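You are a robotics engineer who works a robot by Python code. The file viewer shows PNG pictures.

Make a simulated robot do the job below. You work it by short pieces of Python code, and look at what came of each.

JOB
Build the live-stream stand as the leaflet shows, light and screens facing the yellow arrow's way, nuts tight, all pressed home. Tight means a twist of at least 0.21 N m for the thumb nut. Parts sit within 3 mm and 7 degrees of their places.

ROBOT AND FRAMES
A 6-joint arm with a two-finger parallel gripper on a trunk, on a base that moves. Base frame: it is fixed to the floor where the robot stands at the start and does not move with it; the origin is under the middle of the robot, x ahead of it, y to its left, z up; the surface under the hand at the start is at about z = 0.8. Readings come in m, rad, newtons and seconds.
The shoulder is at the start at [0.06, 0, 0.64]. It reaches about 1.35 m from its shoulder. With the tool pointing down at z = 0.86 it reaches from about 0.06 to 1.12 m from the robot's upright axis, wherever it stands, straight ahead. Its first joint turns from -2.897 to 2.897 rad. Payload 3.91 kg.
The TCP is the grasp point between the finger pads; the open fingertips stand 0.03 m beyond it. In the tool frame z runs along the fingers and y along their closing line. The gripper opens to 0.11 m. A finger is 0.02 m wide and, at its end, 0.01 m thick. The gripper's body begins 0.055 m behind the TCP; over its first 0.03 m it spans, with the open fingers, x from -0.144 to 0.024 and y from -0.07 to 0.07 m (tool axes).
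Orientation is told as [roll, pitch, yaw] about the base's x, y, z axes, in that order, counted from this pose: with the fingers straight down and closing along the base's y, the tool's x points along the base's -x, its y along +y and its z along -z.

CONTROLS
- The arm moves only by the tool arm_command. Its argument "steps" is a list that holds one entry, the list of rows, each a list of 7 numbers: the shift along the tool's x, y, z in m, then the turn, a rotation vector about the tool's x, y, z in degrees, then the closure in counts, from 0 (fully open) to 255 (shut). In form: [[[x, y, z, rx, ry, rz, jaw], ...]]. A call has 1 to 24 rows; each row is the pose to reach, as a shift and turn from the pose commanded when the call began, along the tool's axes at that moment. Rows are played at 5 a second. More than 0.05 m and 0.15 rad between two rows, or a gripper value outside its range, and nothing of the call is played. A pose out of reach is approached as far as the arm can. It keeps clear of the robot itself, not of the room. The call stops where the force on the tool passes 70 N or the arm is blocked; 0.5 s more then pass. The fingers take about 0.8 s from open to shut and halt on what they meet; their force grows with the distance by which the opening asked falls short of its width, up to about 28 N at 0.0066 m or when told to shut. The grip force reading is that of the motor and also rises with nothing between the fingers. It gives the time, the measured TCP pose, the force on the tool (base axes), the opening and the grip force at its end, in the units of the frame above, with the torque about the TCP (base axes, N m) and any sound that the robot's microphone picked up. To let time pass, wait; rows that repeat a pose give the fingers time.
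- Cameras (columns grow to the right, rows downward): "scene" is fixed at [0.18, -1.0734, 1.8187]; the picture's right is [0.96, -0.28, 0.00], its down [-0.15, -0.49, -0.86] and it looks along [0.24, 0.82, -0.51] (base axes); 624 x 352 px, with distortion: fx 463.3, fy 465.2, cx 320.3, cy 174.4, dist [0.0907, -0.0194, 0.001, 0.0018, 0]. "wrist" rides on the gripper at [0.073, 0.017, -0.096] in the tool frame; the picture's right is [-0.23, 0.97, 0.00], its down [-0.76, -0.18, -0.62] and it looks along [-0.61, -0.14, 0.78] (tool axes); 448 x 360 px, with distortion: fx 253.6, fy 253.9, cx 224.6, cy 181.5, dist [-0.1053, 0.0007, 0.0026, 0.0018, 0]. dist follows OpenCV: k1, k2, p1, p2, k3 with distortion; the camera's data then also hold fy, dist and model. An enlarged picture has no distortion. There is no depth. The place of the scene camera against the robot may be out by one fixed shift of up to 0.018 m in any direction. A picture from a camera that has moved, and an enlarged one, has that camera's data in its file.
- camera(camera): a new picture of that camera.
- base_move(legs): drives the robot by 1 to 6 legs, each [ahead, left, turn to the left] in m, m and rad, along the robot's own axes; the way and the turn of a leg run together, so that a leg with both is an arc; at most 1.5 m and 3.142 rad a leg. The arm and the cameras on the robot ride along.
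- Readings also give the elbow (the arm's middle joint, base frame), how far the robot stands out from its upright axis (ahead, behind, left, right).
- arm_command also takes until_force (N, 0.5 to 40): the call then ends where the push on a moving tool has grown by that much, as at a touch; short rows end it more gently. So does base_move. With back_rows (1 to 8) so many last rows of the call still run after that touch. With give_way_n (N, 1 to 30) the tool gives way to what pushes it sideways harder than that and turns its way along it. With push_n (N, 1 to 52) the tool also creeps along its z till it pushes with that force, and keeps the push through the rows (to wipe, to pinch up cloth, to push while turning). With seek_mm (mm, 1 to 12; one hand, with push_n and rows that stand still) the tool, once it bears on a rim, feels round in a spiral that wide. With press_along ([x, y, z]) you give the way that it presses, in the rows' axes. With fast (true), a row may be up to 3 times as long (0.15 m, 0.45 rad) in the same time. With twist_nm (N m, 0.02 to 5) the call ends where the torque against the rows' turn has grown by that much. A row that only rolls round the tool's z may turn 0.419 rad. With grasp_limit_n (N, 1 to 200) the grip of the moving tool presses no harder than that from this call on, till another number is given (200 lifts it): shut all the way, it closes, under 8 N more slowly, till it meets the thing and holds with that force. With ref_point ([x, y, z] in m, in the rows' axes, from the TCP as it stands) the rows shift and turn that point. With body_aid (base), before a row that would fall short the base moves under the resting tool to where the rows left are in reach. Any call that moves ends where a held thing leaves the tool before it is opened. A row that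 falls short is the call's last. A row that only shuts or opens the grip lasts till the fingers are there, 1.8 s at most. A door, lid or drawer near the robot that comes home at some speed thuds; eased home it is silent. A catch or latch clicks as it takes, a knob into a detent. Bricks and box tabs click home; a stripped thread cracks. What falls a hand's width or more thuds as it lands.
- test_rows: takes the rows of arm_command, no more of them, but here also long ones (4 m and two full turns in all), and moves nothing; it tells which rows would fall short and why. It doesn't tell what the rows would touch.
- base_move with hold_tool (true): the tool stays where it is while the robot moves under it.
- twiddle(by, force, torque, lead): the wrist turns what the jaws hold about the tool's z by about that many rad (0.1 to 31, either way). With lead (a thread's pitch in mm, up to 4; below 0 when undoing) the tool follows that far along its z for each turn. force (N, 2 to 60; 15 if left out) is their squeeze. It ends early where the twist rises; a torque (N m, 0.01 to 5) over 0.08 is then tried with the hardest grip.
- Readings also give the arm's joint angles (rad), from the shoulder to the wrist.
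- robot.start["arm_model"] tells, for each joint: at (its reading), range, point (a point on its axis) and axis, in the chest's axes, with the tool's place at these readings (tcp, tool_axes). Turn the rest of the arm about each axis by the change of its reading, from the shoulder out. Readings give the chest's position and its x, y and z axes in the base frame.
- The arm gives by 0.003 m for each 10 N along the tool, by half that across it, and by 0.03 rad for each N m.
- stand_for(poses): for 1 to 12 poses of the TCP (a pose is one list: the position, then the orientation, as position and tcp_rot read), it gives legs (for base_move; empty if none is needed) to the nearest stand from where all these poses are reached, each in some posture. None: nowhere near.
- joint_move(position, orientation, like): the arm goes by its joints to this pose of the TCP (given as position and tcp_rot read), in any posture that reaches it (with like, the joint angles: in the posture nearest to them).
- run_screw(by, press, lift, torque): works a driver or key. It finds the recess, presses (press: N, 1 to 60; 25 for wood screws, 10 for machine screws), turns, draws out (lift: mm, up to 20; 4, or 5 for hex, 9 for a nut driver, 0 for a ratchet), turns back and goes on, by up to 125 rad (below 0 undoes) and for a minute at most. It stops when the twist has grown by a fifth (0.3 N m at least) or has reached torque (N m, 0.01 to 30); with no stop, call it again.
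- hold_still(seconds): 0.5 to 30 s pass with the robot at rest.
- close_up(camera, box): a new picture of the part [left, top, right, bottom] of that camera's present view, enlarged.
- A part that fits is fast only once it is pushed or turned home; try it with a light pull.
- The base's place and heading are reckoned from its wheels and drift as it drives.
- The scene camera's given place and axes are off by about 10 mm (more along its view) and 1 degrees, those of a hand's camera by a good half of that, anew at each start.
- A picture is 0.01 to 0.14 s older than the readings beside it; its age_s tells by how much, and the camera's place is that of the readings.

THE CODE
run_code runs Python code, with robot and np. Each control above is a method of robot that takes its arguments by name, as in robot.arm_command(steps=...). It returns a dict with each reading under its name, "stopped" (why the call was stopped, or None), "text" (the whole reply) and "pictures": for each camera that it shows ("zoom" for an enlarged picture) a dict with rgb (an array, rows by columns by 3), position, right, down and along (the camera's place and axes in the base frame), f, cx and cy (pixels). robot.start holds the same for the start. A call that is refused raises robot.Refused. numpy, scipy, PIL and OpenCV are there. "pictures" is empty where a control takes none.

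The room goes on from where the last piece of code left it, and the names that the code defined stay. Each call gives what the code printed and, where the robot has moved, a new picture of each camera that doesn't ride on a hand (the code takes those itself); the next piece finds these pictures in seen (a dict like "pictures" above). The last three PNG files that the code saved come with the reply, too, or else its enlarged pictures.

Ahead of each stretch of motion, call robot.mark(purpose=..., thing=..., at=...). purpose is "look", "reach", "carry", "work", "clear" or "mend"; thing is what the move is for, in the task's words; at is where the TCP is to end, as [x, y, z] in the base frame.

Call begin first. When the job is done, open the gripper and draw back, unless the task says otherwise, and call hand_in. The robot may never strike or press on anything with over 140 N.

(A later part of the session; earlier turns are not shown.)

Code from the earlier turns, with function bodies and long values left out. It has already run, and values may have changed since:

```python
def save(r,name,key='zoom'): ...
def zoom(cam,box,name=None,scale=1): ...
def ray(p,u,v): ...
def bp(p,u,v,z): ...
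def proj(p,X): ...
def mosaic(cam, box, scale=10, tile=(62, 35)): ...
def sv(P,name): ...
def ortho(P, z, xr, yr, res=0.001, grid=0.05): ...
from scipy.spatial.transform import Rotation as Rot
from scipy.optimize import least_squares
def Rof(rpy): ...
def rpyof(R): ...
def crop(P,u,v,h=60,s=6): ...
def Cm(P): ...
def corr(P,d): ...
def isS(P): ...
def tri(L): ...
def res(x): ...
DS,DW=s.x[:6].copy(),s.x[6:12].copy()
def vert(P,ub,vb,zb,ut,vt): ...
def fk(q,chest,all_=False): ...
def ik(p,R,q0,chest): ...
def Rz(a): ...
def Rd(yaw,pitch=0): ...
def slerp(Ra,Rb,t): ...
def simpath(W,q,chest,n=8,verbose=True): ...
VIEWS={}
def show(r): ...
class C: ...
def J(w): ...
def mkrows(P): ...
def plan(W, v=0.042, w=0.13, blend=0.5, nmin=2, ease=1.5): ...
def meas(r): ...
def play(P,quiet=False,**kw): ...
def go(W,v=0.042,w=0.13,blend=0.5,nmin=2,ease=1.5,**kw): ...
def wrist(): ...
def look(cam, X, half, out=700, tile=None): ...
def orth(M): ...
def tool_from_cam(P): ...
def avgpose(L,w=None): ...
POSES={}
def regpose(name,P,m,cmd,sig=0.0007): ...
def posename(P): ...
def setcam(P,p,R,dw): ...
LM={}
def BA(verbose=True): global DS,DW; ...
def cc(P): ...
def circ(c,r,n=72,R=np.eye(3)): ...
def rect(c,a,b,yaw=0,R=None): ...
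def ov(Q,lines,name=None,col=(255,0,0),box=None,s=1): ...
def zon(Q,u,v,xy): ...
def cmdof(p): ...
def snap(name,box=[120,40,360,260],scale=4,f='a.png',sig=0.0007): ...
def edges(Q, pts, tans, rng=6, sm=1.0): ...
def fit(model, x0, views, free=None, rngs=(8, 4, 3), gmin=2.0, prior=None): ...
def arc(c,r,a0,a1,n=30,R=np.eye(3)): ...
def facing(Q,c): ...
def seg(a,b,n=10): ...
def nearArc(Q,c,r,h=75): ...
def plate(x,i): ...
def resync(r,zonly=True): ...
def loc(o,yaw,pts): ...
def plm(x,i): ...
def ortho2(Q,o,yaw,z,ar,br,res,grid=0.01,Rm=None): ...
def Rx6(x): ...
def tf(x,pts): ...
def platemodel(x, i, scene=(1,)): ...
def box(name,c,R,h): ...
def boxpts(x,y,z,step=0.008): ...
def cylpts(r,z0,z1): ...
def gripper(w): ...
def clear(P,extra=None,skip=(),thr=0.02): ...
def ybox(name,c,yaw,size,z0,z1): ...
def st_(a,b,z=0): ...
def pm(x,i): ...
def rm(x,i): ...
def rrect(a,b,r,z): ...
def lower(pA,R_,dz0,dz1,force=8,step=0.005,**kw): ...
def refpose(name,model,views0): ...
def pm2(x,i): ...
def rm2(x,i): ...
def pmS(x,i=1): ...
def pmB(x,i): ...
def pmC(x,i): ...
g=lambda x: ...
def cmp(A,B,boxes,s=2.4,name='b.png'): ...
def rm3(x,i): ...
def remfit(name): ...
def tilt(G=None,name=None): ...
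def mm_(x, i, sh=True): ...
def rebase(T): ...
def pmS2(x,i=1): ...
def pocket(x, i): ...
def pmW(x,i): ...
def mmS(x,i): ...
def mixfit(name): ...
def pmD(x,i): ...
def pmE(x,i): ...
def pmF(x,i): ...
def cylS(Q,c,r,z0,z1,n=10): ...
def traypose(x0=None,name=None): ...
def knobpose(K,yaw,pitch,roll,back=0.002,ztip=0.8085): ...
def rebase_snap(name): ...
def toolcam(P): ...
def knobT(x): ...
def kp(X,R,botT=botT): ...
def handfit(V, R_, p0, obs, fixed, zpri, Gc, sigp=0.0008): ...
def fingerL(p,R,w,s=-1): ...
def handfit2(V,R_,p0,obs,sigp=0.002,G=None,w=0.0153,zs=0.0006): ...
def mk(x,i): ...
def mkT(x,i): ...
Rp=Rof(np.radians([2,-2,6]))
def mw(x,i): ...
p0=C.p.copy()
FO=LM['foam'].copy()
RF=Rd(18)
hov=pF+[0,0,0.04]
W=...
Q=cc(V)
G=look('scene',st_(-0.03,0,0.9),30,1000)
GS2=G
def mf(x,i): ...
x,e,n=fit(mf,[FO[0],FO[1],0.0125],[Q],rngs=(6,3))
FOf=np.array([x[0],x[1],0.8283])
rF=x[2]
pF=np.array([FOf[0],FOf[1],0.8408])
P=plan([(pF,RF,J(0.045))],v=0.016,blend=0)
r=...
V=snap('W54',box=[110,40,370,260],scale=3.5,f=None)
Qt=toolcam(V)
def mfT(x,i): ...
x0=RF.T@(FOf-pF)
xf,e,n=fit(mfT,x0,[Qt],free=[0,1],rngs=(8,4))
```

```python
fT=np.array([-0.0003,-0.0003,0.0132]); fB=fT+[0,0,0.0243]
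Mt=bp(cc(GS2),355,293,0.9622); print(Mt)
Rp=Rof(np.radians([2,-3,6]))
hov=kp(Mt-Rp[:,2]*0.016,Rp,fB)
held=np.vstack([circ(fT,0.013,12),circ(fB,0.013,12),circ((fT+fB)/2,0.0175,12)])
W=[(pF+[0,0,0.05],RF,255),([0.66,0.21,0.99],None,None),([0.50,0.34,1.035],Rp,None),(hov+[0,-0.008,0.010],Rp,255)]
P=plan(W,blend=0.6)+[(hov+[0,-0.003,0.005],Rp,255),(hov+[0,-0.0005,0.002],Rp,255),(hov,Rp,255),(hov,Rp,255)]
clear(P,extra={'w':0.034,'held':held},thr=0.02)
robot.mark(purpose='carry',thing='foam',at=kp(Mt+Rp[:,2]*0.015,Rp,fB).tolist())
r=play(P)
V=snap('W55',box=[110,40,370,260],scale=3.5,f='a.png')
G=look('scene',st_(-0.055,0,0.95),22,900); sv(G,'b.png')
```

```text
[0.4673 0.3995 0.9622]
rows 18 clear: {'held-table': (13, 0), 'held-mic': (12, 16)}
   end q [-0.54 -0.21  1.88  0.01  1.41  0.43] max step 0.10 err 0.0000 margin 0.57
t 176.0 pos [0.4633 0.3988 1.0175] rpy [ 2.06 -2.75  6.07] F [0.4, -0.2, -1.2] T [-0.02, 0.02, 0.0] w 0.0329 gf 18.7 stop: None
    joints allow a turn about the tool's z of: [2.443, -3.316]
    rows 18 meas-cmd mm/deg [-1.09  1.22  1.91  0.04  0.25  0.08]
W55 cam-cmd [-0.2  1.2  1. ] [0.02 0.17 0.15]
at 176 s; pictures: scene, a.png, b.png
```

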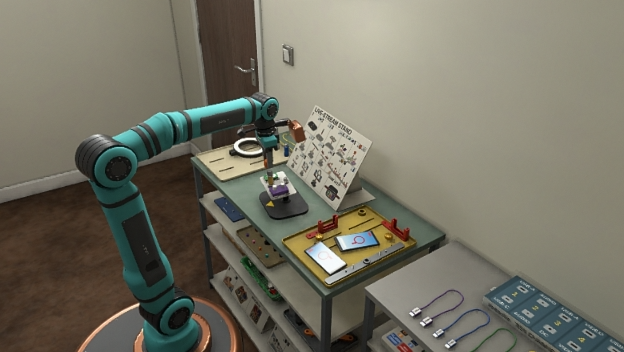

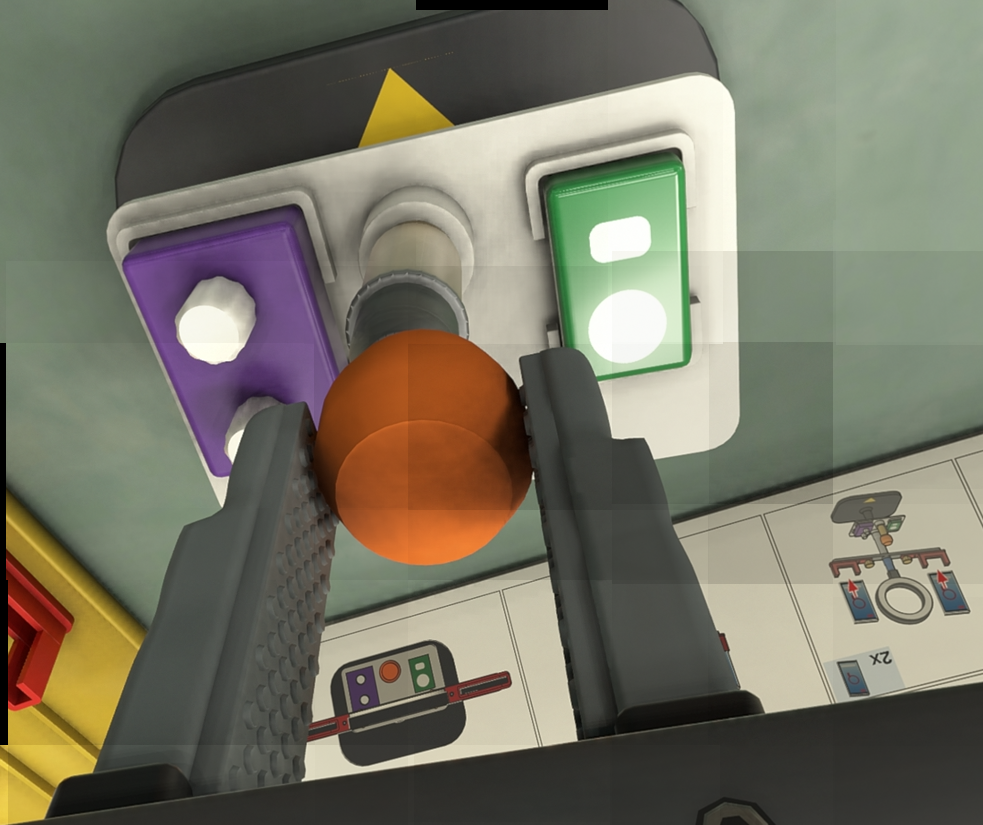

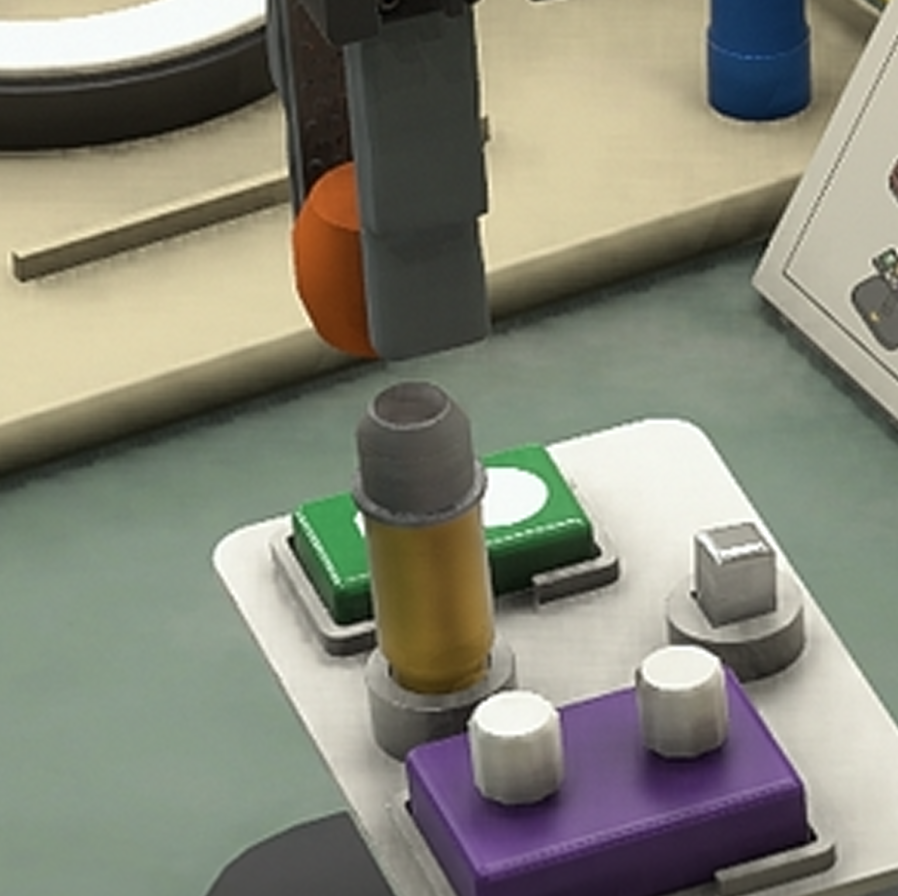

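```python
V55=VIEWS['W55']; G55=G; Gc=cc(G55); v=POSES['W55']; R_=v['R']
Qw=setcam(V55,v['p'],R_,DW)
def mb(x,i): return [arc(x[:3],0.0116,95,265,R=Rz(np.radians(6)))]
b0=bp(Qw,407,327,0.945); xb,e,n=fit(mb,b0,[Qw],free=[0,1],rngs=(8,4)); ub=proj(Qw,xb)[0]; print(xb,e,ub)
def ms(x,i): return [arc(x[:3],0.0133,100,260,R=Rz(np.radians(6)))]
b0=bp(Qw,416,252,0.9025); xs_,e,n=fit(ms,b0,[Qw],free=[0,1],rngs=(4,3)); us=proj(Qw,xs_)[0]; print(xs_,e,us)
obs={'band':(tuple(ub),(420,484)),'k2':((211,329),(514,712)),'sock':(tuple(us),(441,667)),'arr':((390,68),None)}
ph,X3=handfit(V55,R_,v['p'],obs,{'arr':LM['arrT']},{'band':(0.945,0.002),'k2':(0.9225,0.002),'sock':(0.902,0.002)},Gc)
print(ph,v['p'],C.p,X3); kb=ph+R_@fB; print('foam bottom',kb)
Q=setcam(V55,ph,R_,DW)
ov(Q,[circ(X3['band'],0.0116),circ(X3['sock'],0.0133),circ(X3['k2'],0.0069),circ(ph+R_@fT,0.0131,R=R_)],'a.png',box=[150,150,650,600],s=2)
top=bp(Gc,410,403,X3['band'][2]+0.0165); print('top',top)
ov(Gc,fingerL(ph,R_,0.0329)+[circ(kb,0.0131,R=R_),circ(ph+R_@fT,0.0131,R=R_),circ(X3['band'],0.0116),circ(X3['sock'],0.0133),circ(top,0.006)],'b.png',box=[250,130,600,750],s=1.6)
```

```text
[0.4673 0.3972 0.945 ] 1.1687889778924803 [403.0314 327.2607]
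[0.4707 0.4006 0.9025] 0.38516074784611 [414.6506 256.6595]
res [ 0.9  0.2  0.9  0.1  0.3 -0.2  0.2  0.3  0.1  0.8 -0.6  0.3 -0.4  0.1  0.2 -0.1  0.2  0.8 -0.3 -1.1]
[0.4644 0.399  1.0178] [0.4637 0.3988 1.017 ] [0.4644 0.3976 1.0156] {'band': array([0.4682, 0.3974, 0.9456]), 'k2': array([0.4746, 0.3527, 0.9217]), 'sock': array([0.4713, 0.4008, 0.9036])}
foam bottom [0.4664 0.4003 0.9804]
top [0.4674 0.399  0.9621]
at 176 s; pictures: a.png, b.png
```

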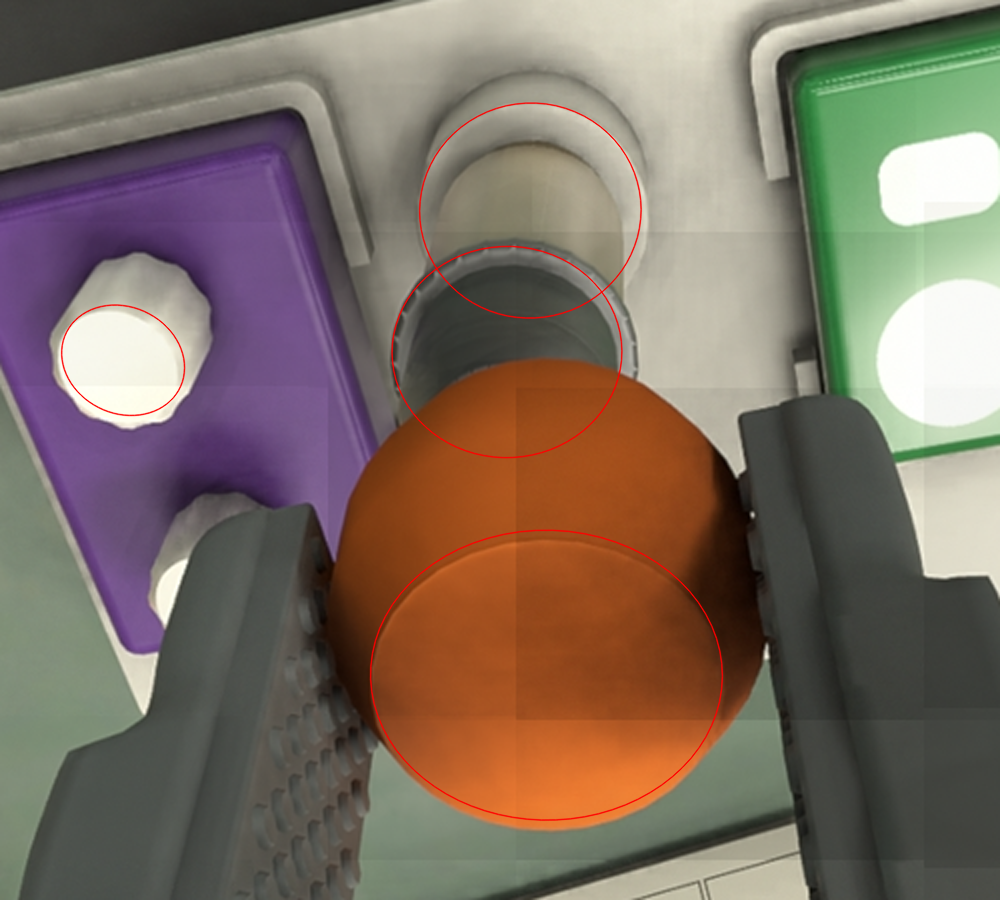

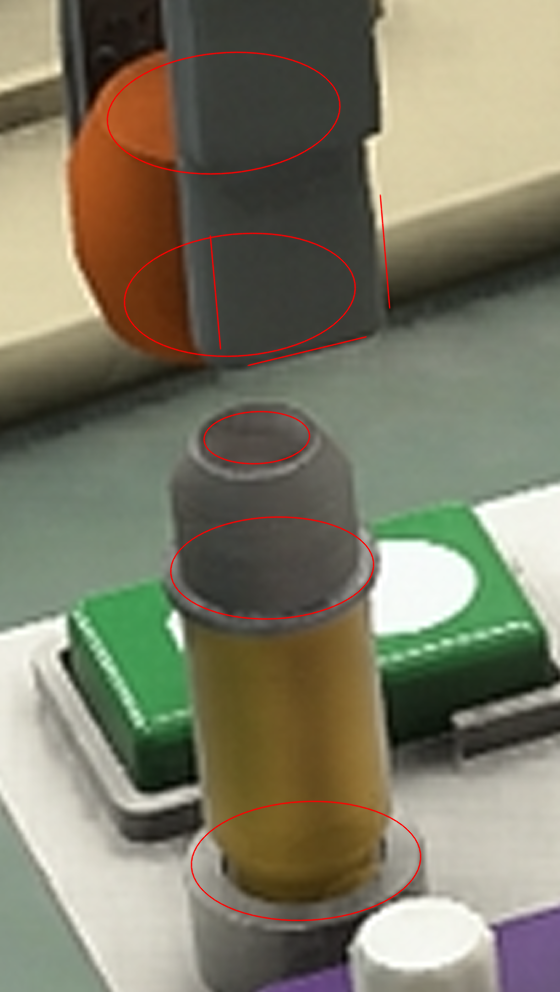

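```python
ph=ph-[0.0004,0,0]
Qw=setcam(V55,ph,R_,DW); GS2c=cc(GS2)
def trayM(x,i):
    if i==0: L=[seg([-0.082,-0.06,-0.01],[-0.082,0.06,-0.01],30),seg([0.018,0.055,-0.01],[0.018,0.066,-0.01],6),seg([-0.068,-0.0777,-0.01],[-0.035,-0.0777,-0.01],15),seg([-0.068,0.0777,-0.01],[0.005,0.0777,-0.01],25)]
    else: L=[seg([0.018,-0.065,-0.01],[0.018,-0.03,-0.01],15),seg([0.018,0.065,-0.01],[0.018,0.045,-0.01],10),seg([-0.07,-0.0777,-0.014],[0.008,-0.0777,-0.014],25),seg([-0.082,0.06,-0.014],[-0.082,-0.06,-0.014],30),seg([-0.005,0.0777,-0.01],[0.008,0.0777,-0.01],6)]
    return [tf(x,l) for l in L]
x0=np.r_[0.5296,0.4076,0.9035,np.radians([3,-2.5,5.9])]
xt,e,n=fit(trayM,x0,[Qw,GS2c],rngs=(14,8,4,3)); print(xt[:3],np.degrees(xt[3:]),e)
ov(Qw,trayM(xt,0),'a.png'); ov(GS2c,trayM(xt,1),'b.png')
print(tf(xt,np.array([[-0.058,0,0.0],[-0.058,0,0.0415],[-0.058,0,0.0625]])))
```

```text
[0.5292 0.407  0.9047] [ 3.7471 -4.5909  5.2526] 0.45714622185700504
[[0.4716 0.4017 0.9001]
 [0.4686 0.3987 0.9413]
 [0.467  0.3971 0.9622]]
at 176 s; pictures: a.png, b.png
```

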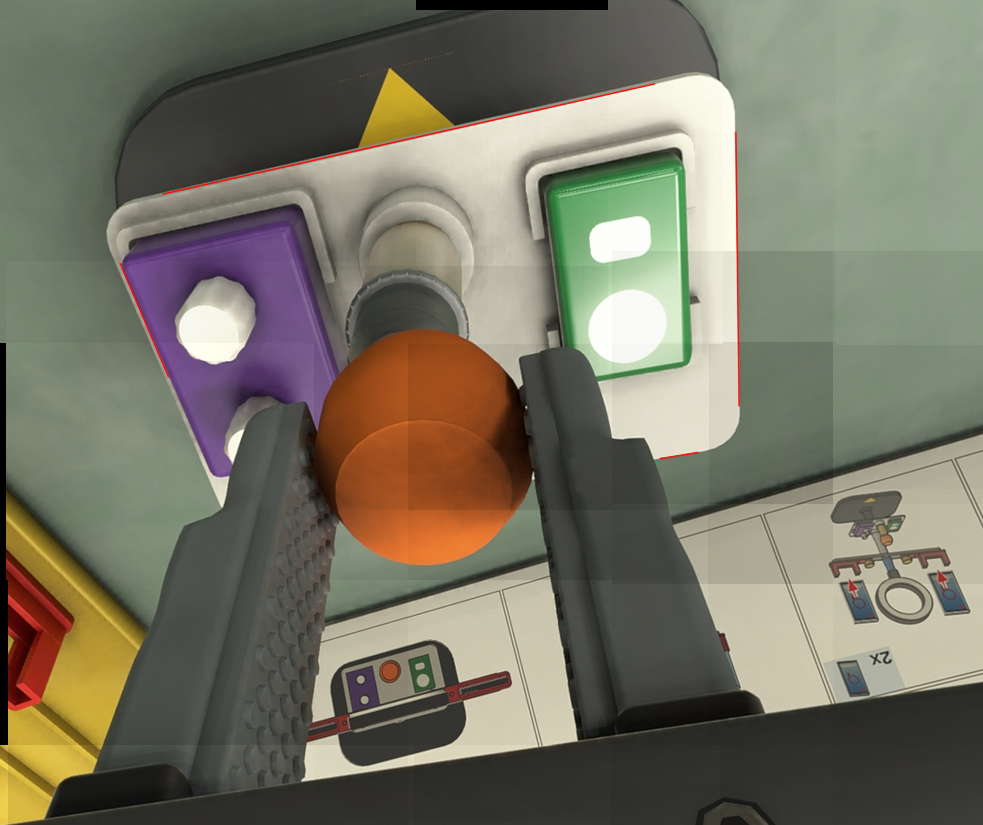

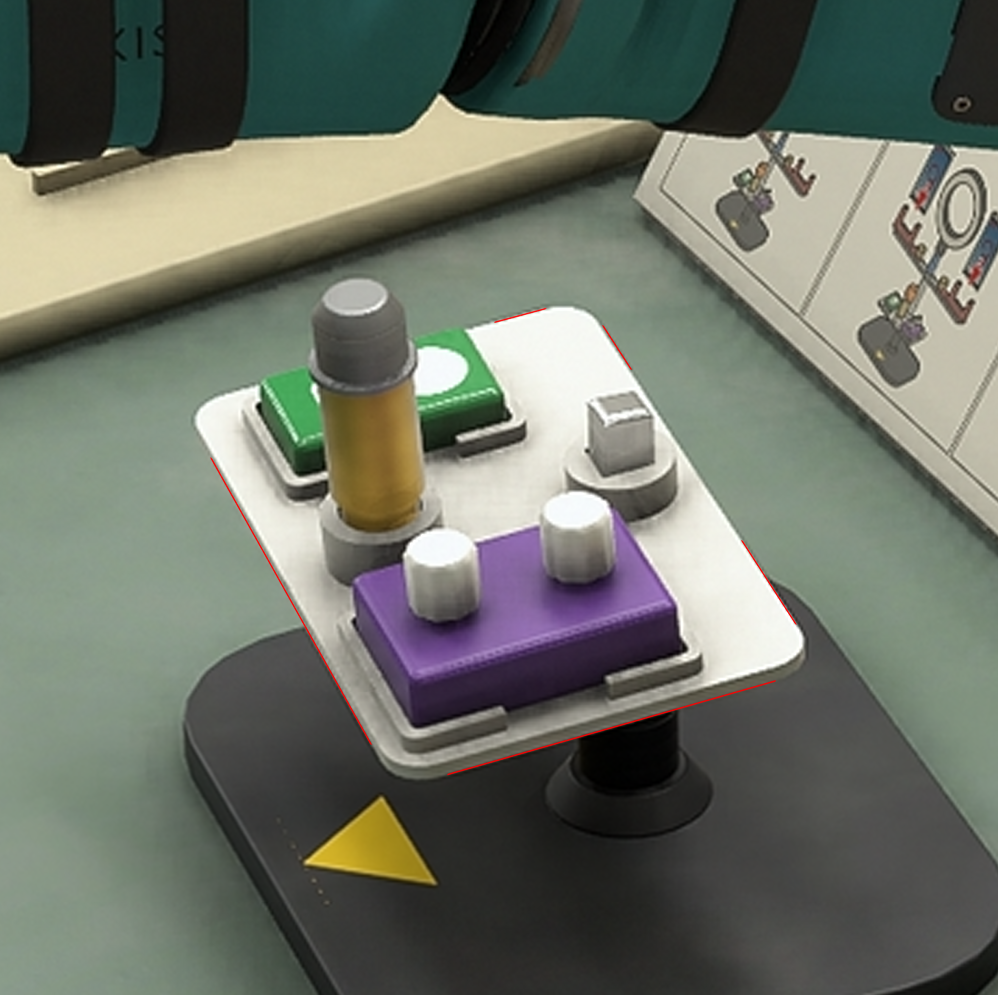

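```python
fT=np.array([-0.0007,-0.0003,0.0125]); fB=fT+[0,0,0.0243]
C.p=ph+[0,-0.0006,-0.0005]
Rm=Rof(np.radians([3.5,-4.3,6])); Mt=np.array([0.4669,0.3971,0.9625])
P=[]
for t,d in [(0.4,-0.013),(0.8,-0.007),(1,-0.003),(1,-0.001),(1,0.001),(1,0.003),(1,0.005),(1,0.007),(1,0.009),(1,0.0105)]:
    Rr=slerp(C.R,Rm,t); P.append((kp(Mt+Rm[:,2]*d,Rr,fB)+(1-t)*np.array([0,0.002,0]),Rr,255))
robot.mark(purpose='work',thing='foam',at=[0.472,0.4016,0.985])
r=play(P,until_force=3.5)
if r['stopped']: print(resync(r,False))
V=snap('W56',box=[110,40,370,260],scale=3.5,f='a.png')
G=look('scene',st_(-0.055,0,0.95),22,900); sv(G,'b.png')
```

```text
t 178.6 pos [0.4643 0.3964 0.9902] rpy [ 3.55 -4.24  6.13] F [0.2, -0.5, 0.2] T [-0.05, -0.01, 0.04] w 0.0329 gf 18.0 stop: None
    joints allow a turn about the tool's z of: [2.443, -3.316]
    rows 10 meas-cmd mm/deg [-0.08  0.88  1.56  0.05  0.07  0.13]
W56 cam-cmd [0.8 0.1 0.7] [ 0.04 -0.    0.06]
at 179 s; pictures: scene, a.png, b.png
```

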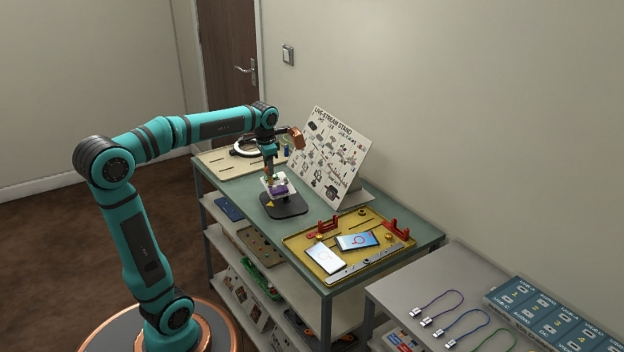

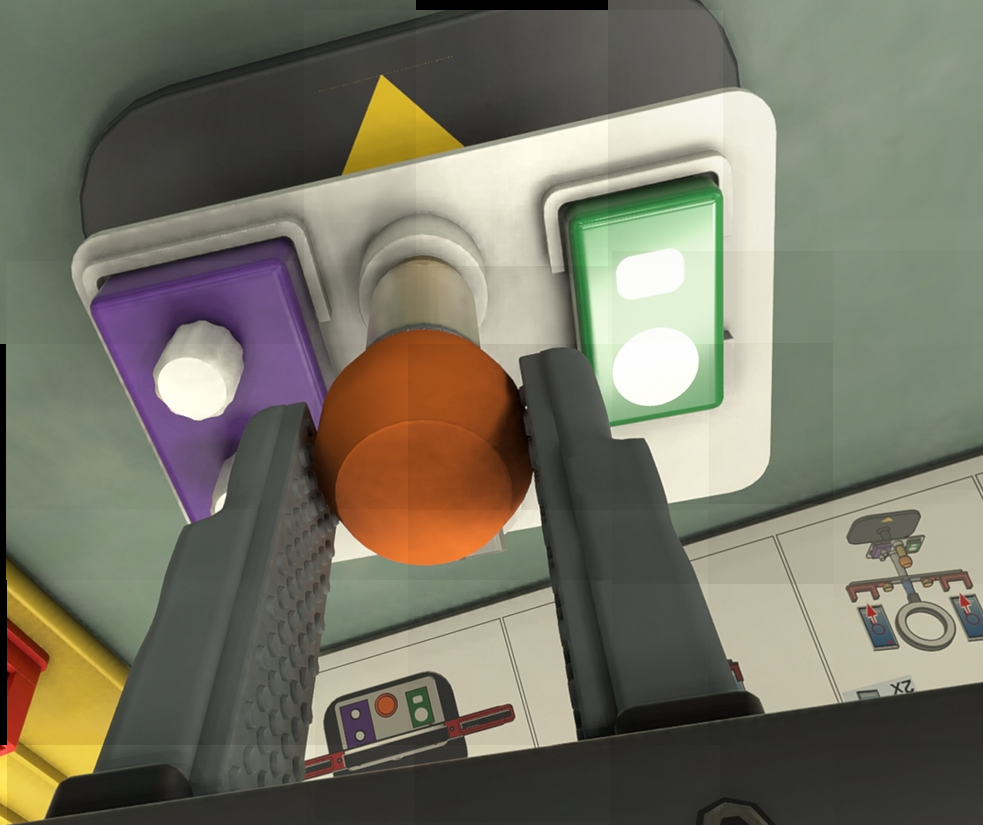

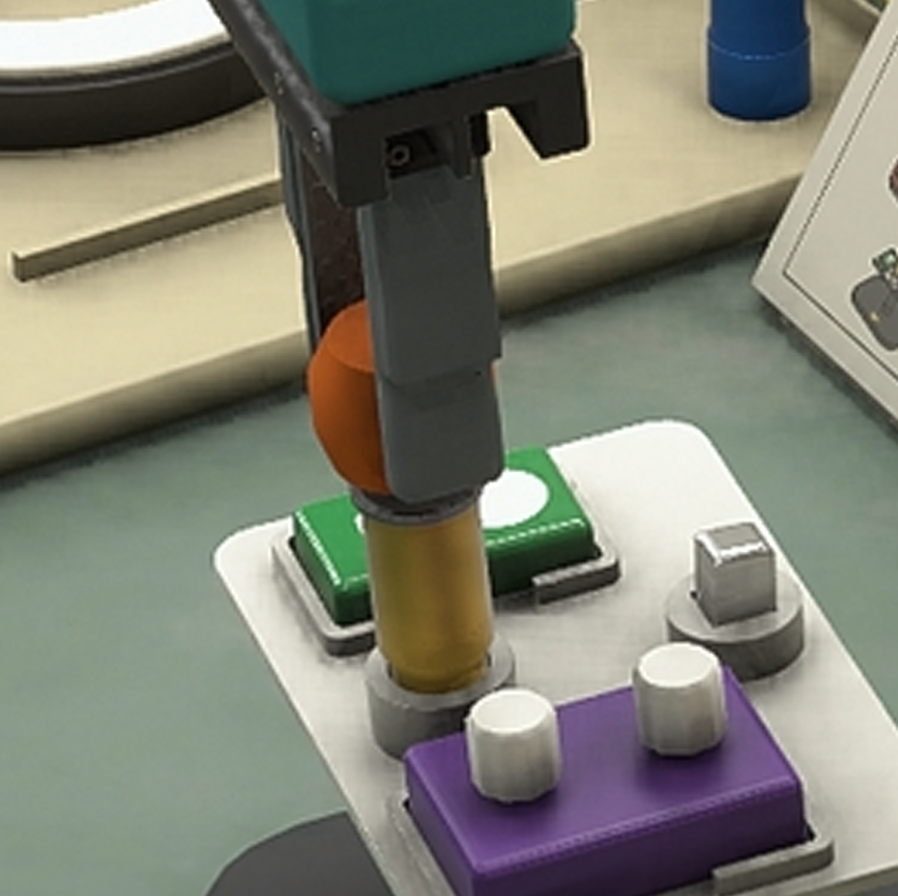

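```python
Ru=Rd(6); Mn=st_(-0.058,0,0.9535)+[0.0005,0.0004,0]
pa,Ra=C.p.copy(),C.R.copy(); ba=pa+Ra@fB
P=[]
for t in np.linspace(0,1,7)[1:]:
    Rr=slerp(Ra,Ru,t); P.append((kp(ba*(1-t)+Mn*t,Rr,fB),Rr,255))
r=play(P+[P[-1]],until_force=6)
if r['stopped']: print(resync(r,False))
def trayfit(name,G=None,show=True,x0=None):
    global xt
    V=snap(name,box=[110,40,370,260],scale=3.5,f=None); v=POSES[name]
    G=cc(look('scene',st_(-0.03,0,0.9),30,1000))
    def f(x):
        Q=setcam(V,x,v['R'],DW); return np.r_[(x-v['p'])/0.001,(proj(Q,LM['arrT'])[0]-ua)/1.5]
    # arrow tip
    Q=setcam(V,v['p'],v['R'],DW); u0=proj(Q,LM['arrT'])[0]; im=V['rgb'].astype(int); m=(im[...,0]>130)&(im[...,2]<70)&(im[...,1]>100)
    ys,xs=np.nonzero(m); k=(np.abs(xs-u0[0])<25)&(np.abs(ys-u0[1])<25); p=v['p']
    if k.sum()>20:
        i=ys[k].min(); ua=np.array([xs[k][ys[k]<=i+1].mean(),i-1.0]); p=least_squares(f,v['p'],x_scale=0.001).x
    Q=setcam(V,p,v['R'],DW)
    xt,e,n=fit(trayM,xt if x0 is None else x0,[Q,G],rngs=(14,8,4,3)); print('tray',xt[:3],np.degrees(xt[3:]),e,'hand',p)
    ov(Q,trayM(xt,0),'a.png'); ov(G,trayM(xt,1),'b.png'); return p
p_=trayfit('W57',x0=np.r_[0.5296,0.4076,0.904,np.radians([1,-1,5.9])])
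```

```text
t 180.3 pos [0.4707 0.4017 0.9928] rpy [ 0.06 -0.06  6.25] F [-1.1, -1.0, 1.5] T [-0.06, 0.07, 0.02] w 0.0329 gf 17.9 stop: None
    joints allow a turn about the tool's z of: [2.443, -3.316]
    rows 7 meas-cmd mm/deg [-0.8  -0.36  2.5   0.06 -0.05  0.25]
W57 cam-cmd [-1.2  1.1  2. ] [0.01 0.07 0.16]
tray [0.5294 0.4073 0.905 ] [ 1.149  -1.3438  4.4129] 0.320941540803375 hand [0.4707 0.4025 0.9926]
at 180 s; pictures: scene, a.png, b.png
```

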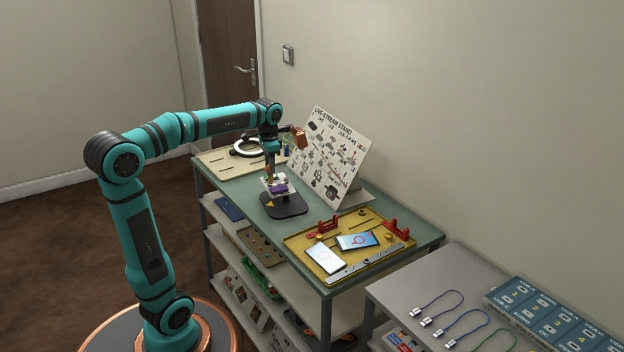

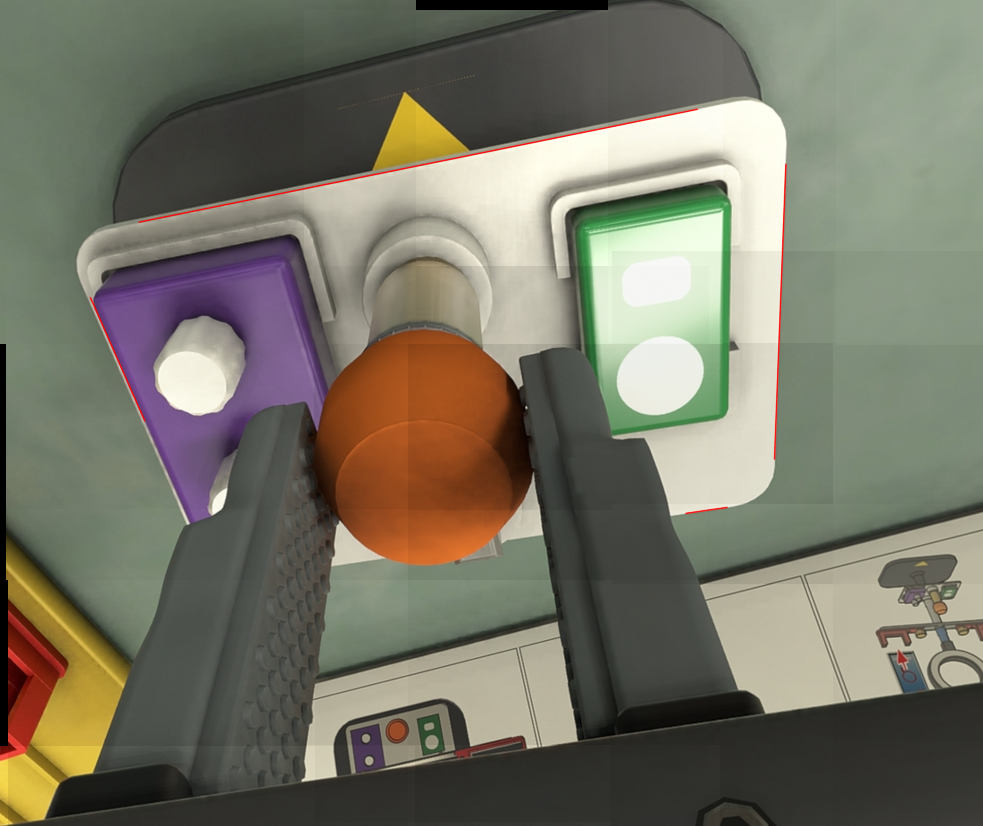

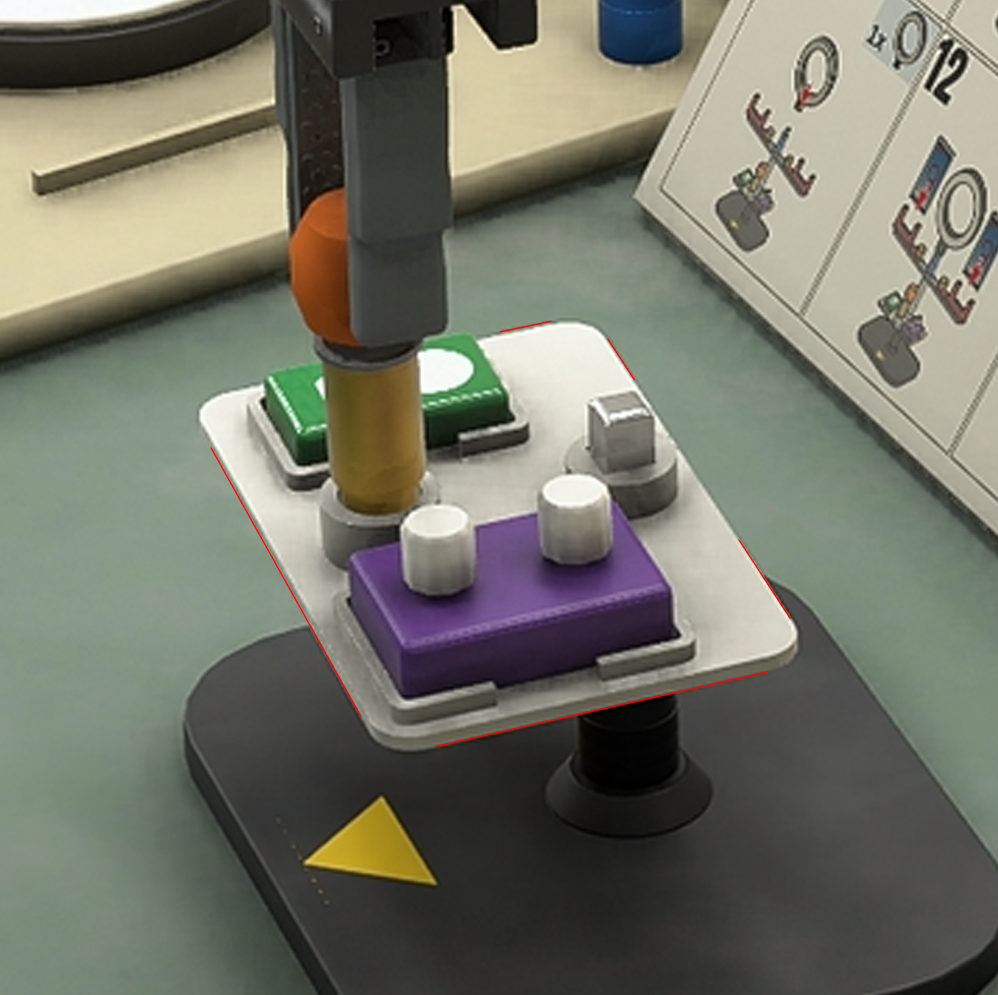

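```python
p0=C.p.copy()
P=[(p0+[0.0012*min(d/0.003,1),-0.0004*min(d/0.003,1),-d],Ru,255) for d in np.arange(0.0015,0.0151,0.0015)]
r=play(P,until_force=9)
if r['stopped']: print(resync(r,True))
p_=trayfit('W58')
```

```text
t 182.4 pos [0.4704 0.4025 0.986 ] rpy [0.29 0.34 6.3 ] F [-2.8, 0.5, 1.0] T [0.09, 0.11, 0.02] w 0.0328 gf 17.8 stop: stopped in row 8: the force on the tool changed by as much as was asked; the commanded pose now lies on the row's line, as far along as the tool got
    joints allow a turn about the tool's z of: [2.443, -3.316] | heard: snap | stopped in row 8: the force on the tool changed by as much as was asked; the commanded pose now lies on the row's line, as far along as the tool got
    rows 10 meas-cmd mm/deg [-2.3   0.84 10.7   0.25  0.37  0.3 ]
[0.4709 0.4022 0.9857]
W58 cam-cmd [-1.3  0.2  0. ] [0.19 0.38 0.3 ]
tray [0.5297 0.4073 0.9041] [ 0.361  -1.5824  4.0613] 0.42433482450261295 hand [0.4711 0.4023 0.9858]
at 182 s; pictures: scene, a.png, b.png
```

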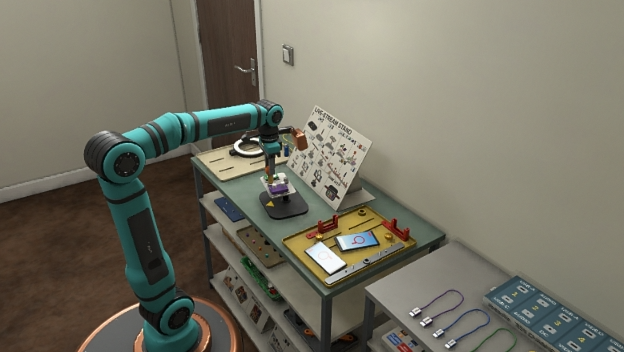

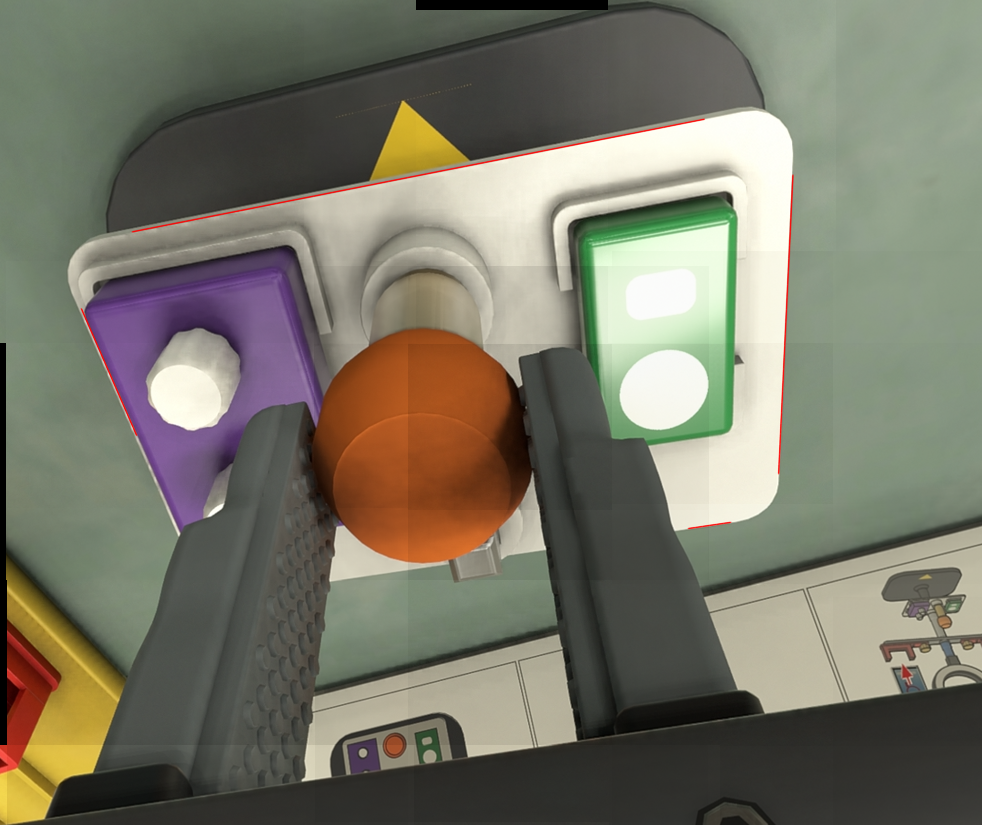

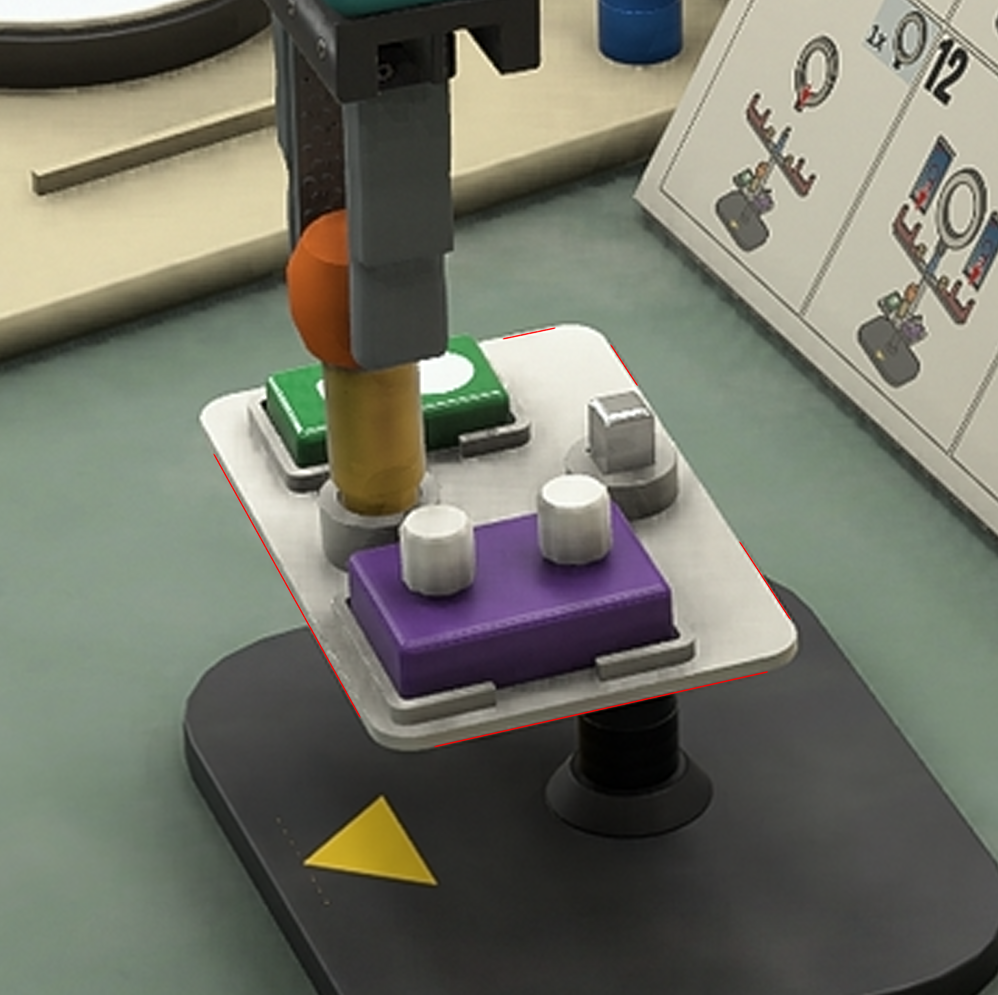

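```python
Rt=Rot.from_euler('xyz',xt[3:]).as_matrix(); Rn=Rz(np.radians(5.9)); dR=Rot.from_matrix(Rn@Rt.T); piv=np.array([0.5296,0.4076,0.897])
print(np.degrees(dR.as_rotvec()))
pa,Ra=C.p.copy(),C.R.copy(); P=[]
for t in np.linspace(0,1.25,6)[1:]:
    D=Rot.from_rotvec(dR.as_rotvec()*t).as_matrix(); P.append((piv+D@(pa-piv),D@Ra,255))
print(P[-1][0]-pa)
r=play(P+[P[-1]],until_force=5)
if r['stopped']: print(resync(r,False))
p_=trayfit('W59')
```

```text
[-0.497   1.5452  1.8336]
[ 0.0033 -0.0012  0.0019]
t 183.9 pos [0.4738 0.4002 0.9883] rpy [0.   2.23 8.42] F [-3.3, 1.3, 3.0] T [0.16, 0.1, 0.0] w 0.0328 gf 18.0 stop: None
    joints allow a turn about the tool's z of: [2.618, -3.316]
    rows 6 meas-cmd mm/deg [-2.18 -0.22  0.93  0.34  0.29  0.12]
W59 cam-cmd [ 0.7 -0.1  1.3] [ 0.3   0.29 -0.01]
tray [0.53   0.4074 0.904 ] [0.451  1.1561 6.0583] 0.27416628502361623 hand [0.4752 0.4011 0.9884]
at 184 s; pictures: scene, a.png, b.png
```

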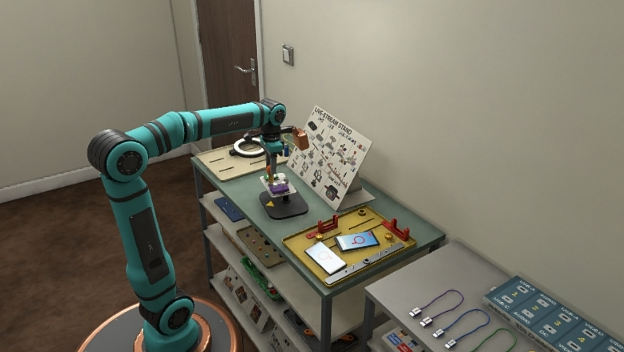

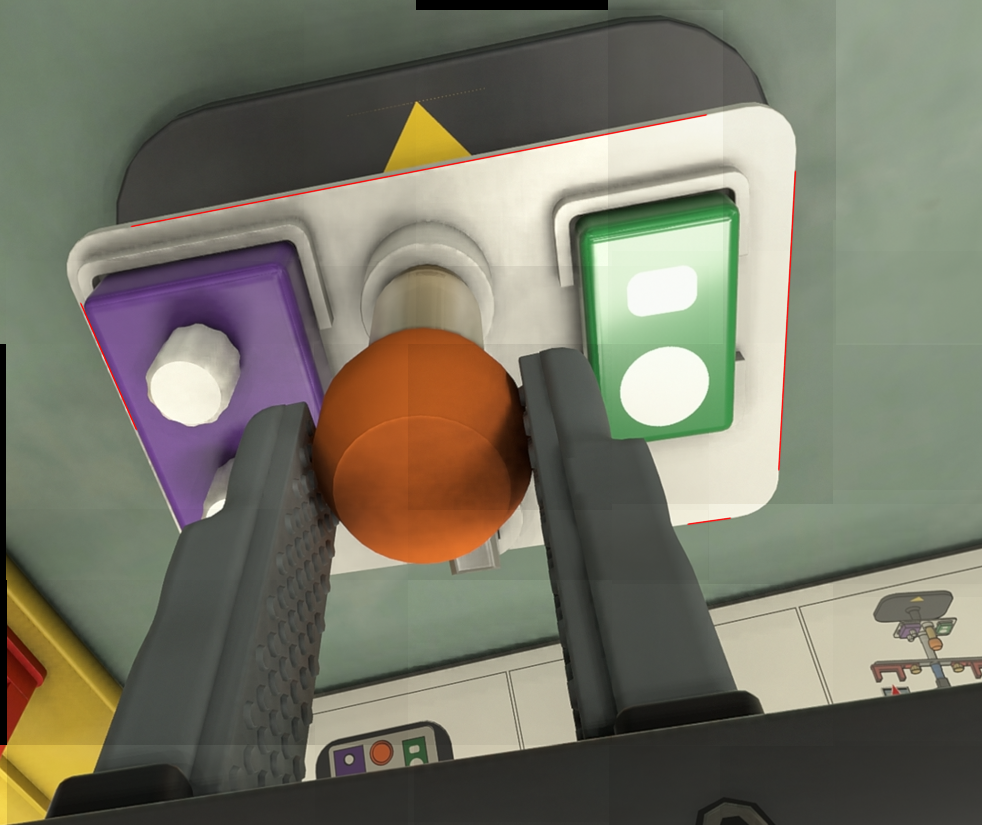

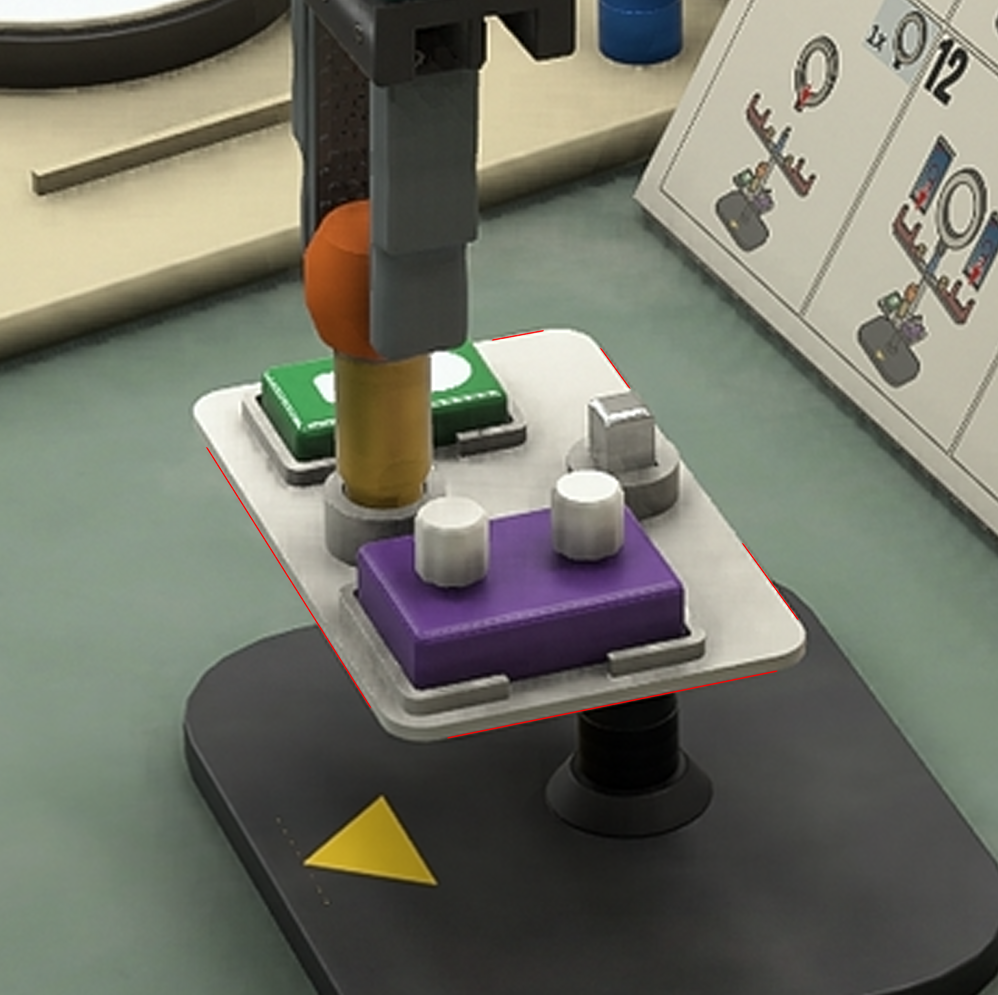

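```python
pa,Ra=C.p.copy(),C.R.copy(); Rb=Rot.from_rotvec([0,np.radians(-0.8),0]).as_matrix()@Ra
P=[(pa+np.array([-0.0014,0,0.0021])*t,slerp(Ra,Rb,t),255) for t in (0.25,0.5,0.75,1,1)]
r=play(P,until_force=6)
if r['stopped']: print(resync(r,False))
p_=trayfit('W60')
```

```text
t 185.1 pos [0.4742 0.4013 0.9883] rpy [-0.29  1.26  8.42] F [-0.6, 0.6, -1.6] T [0.1, 0.07, 0.05] w 0.0328 gf 17.9 stop: None
    joints allow a turn about the tool's z of: [2.618, -3.316]
    rows 5 meas-cmd mm/deg [-0.38  0.88 -1.17  0.19  0.09  0.14]
W60 cam-cmd [0.5 1.2 0.1] [0.15 0.12 0.15]
tray [0.5301 0.4072 0.9044] [0.5585 1.3054 5.9767] 0.4897713957559741 hand [0.4747 0.4014 0.9889]
at 185 s; pictures: scene, a.png, b.png
```

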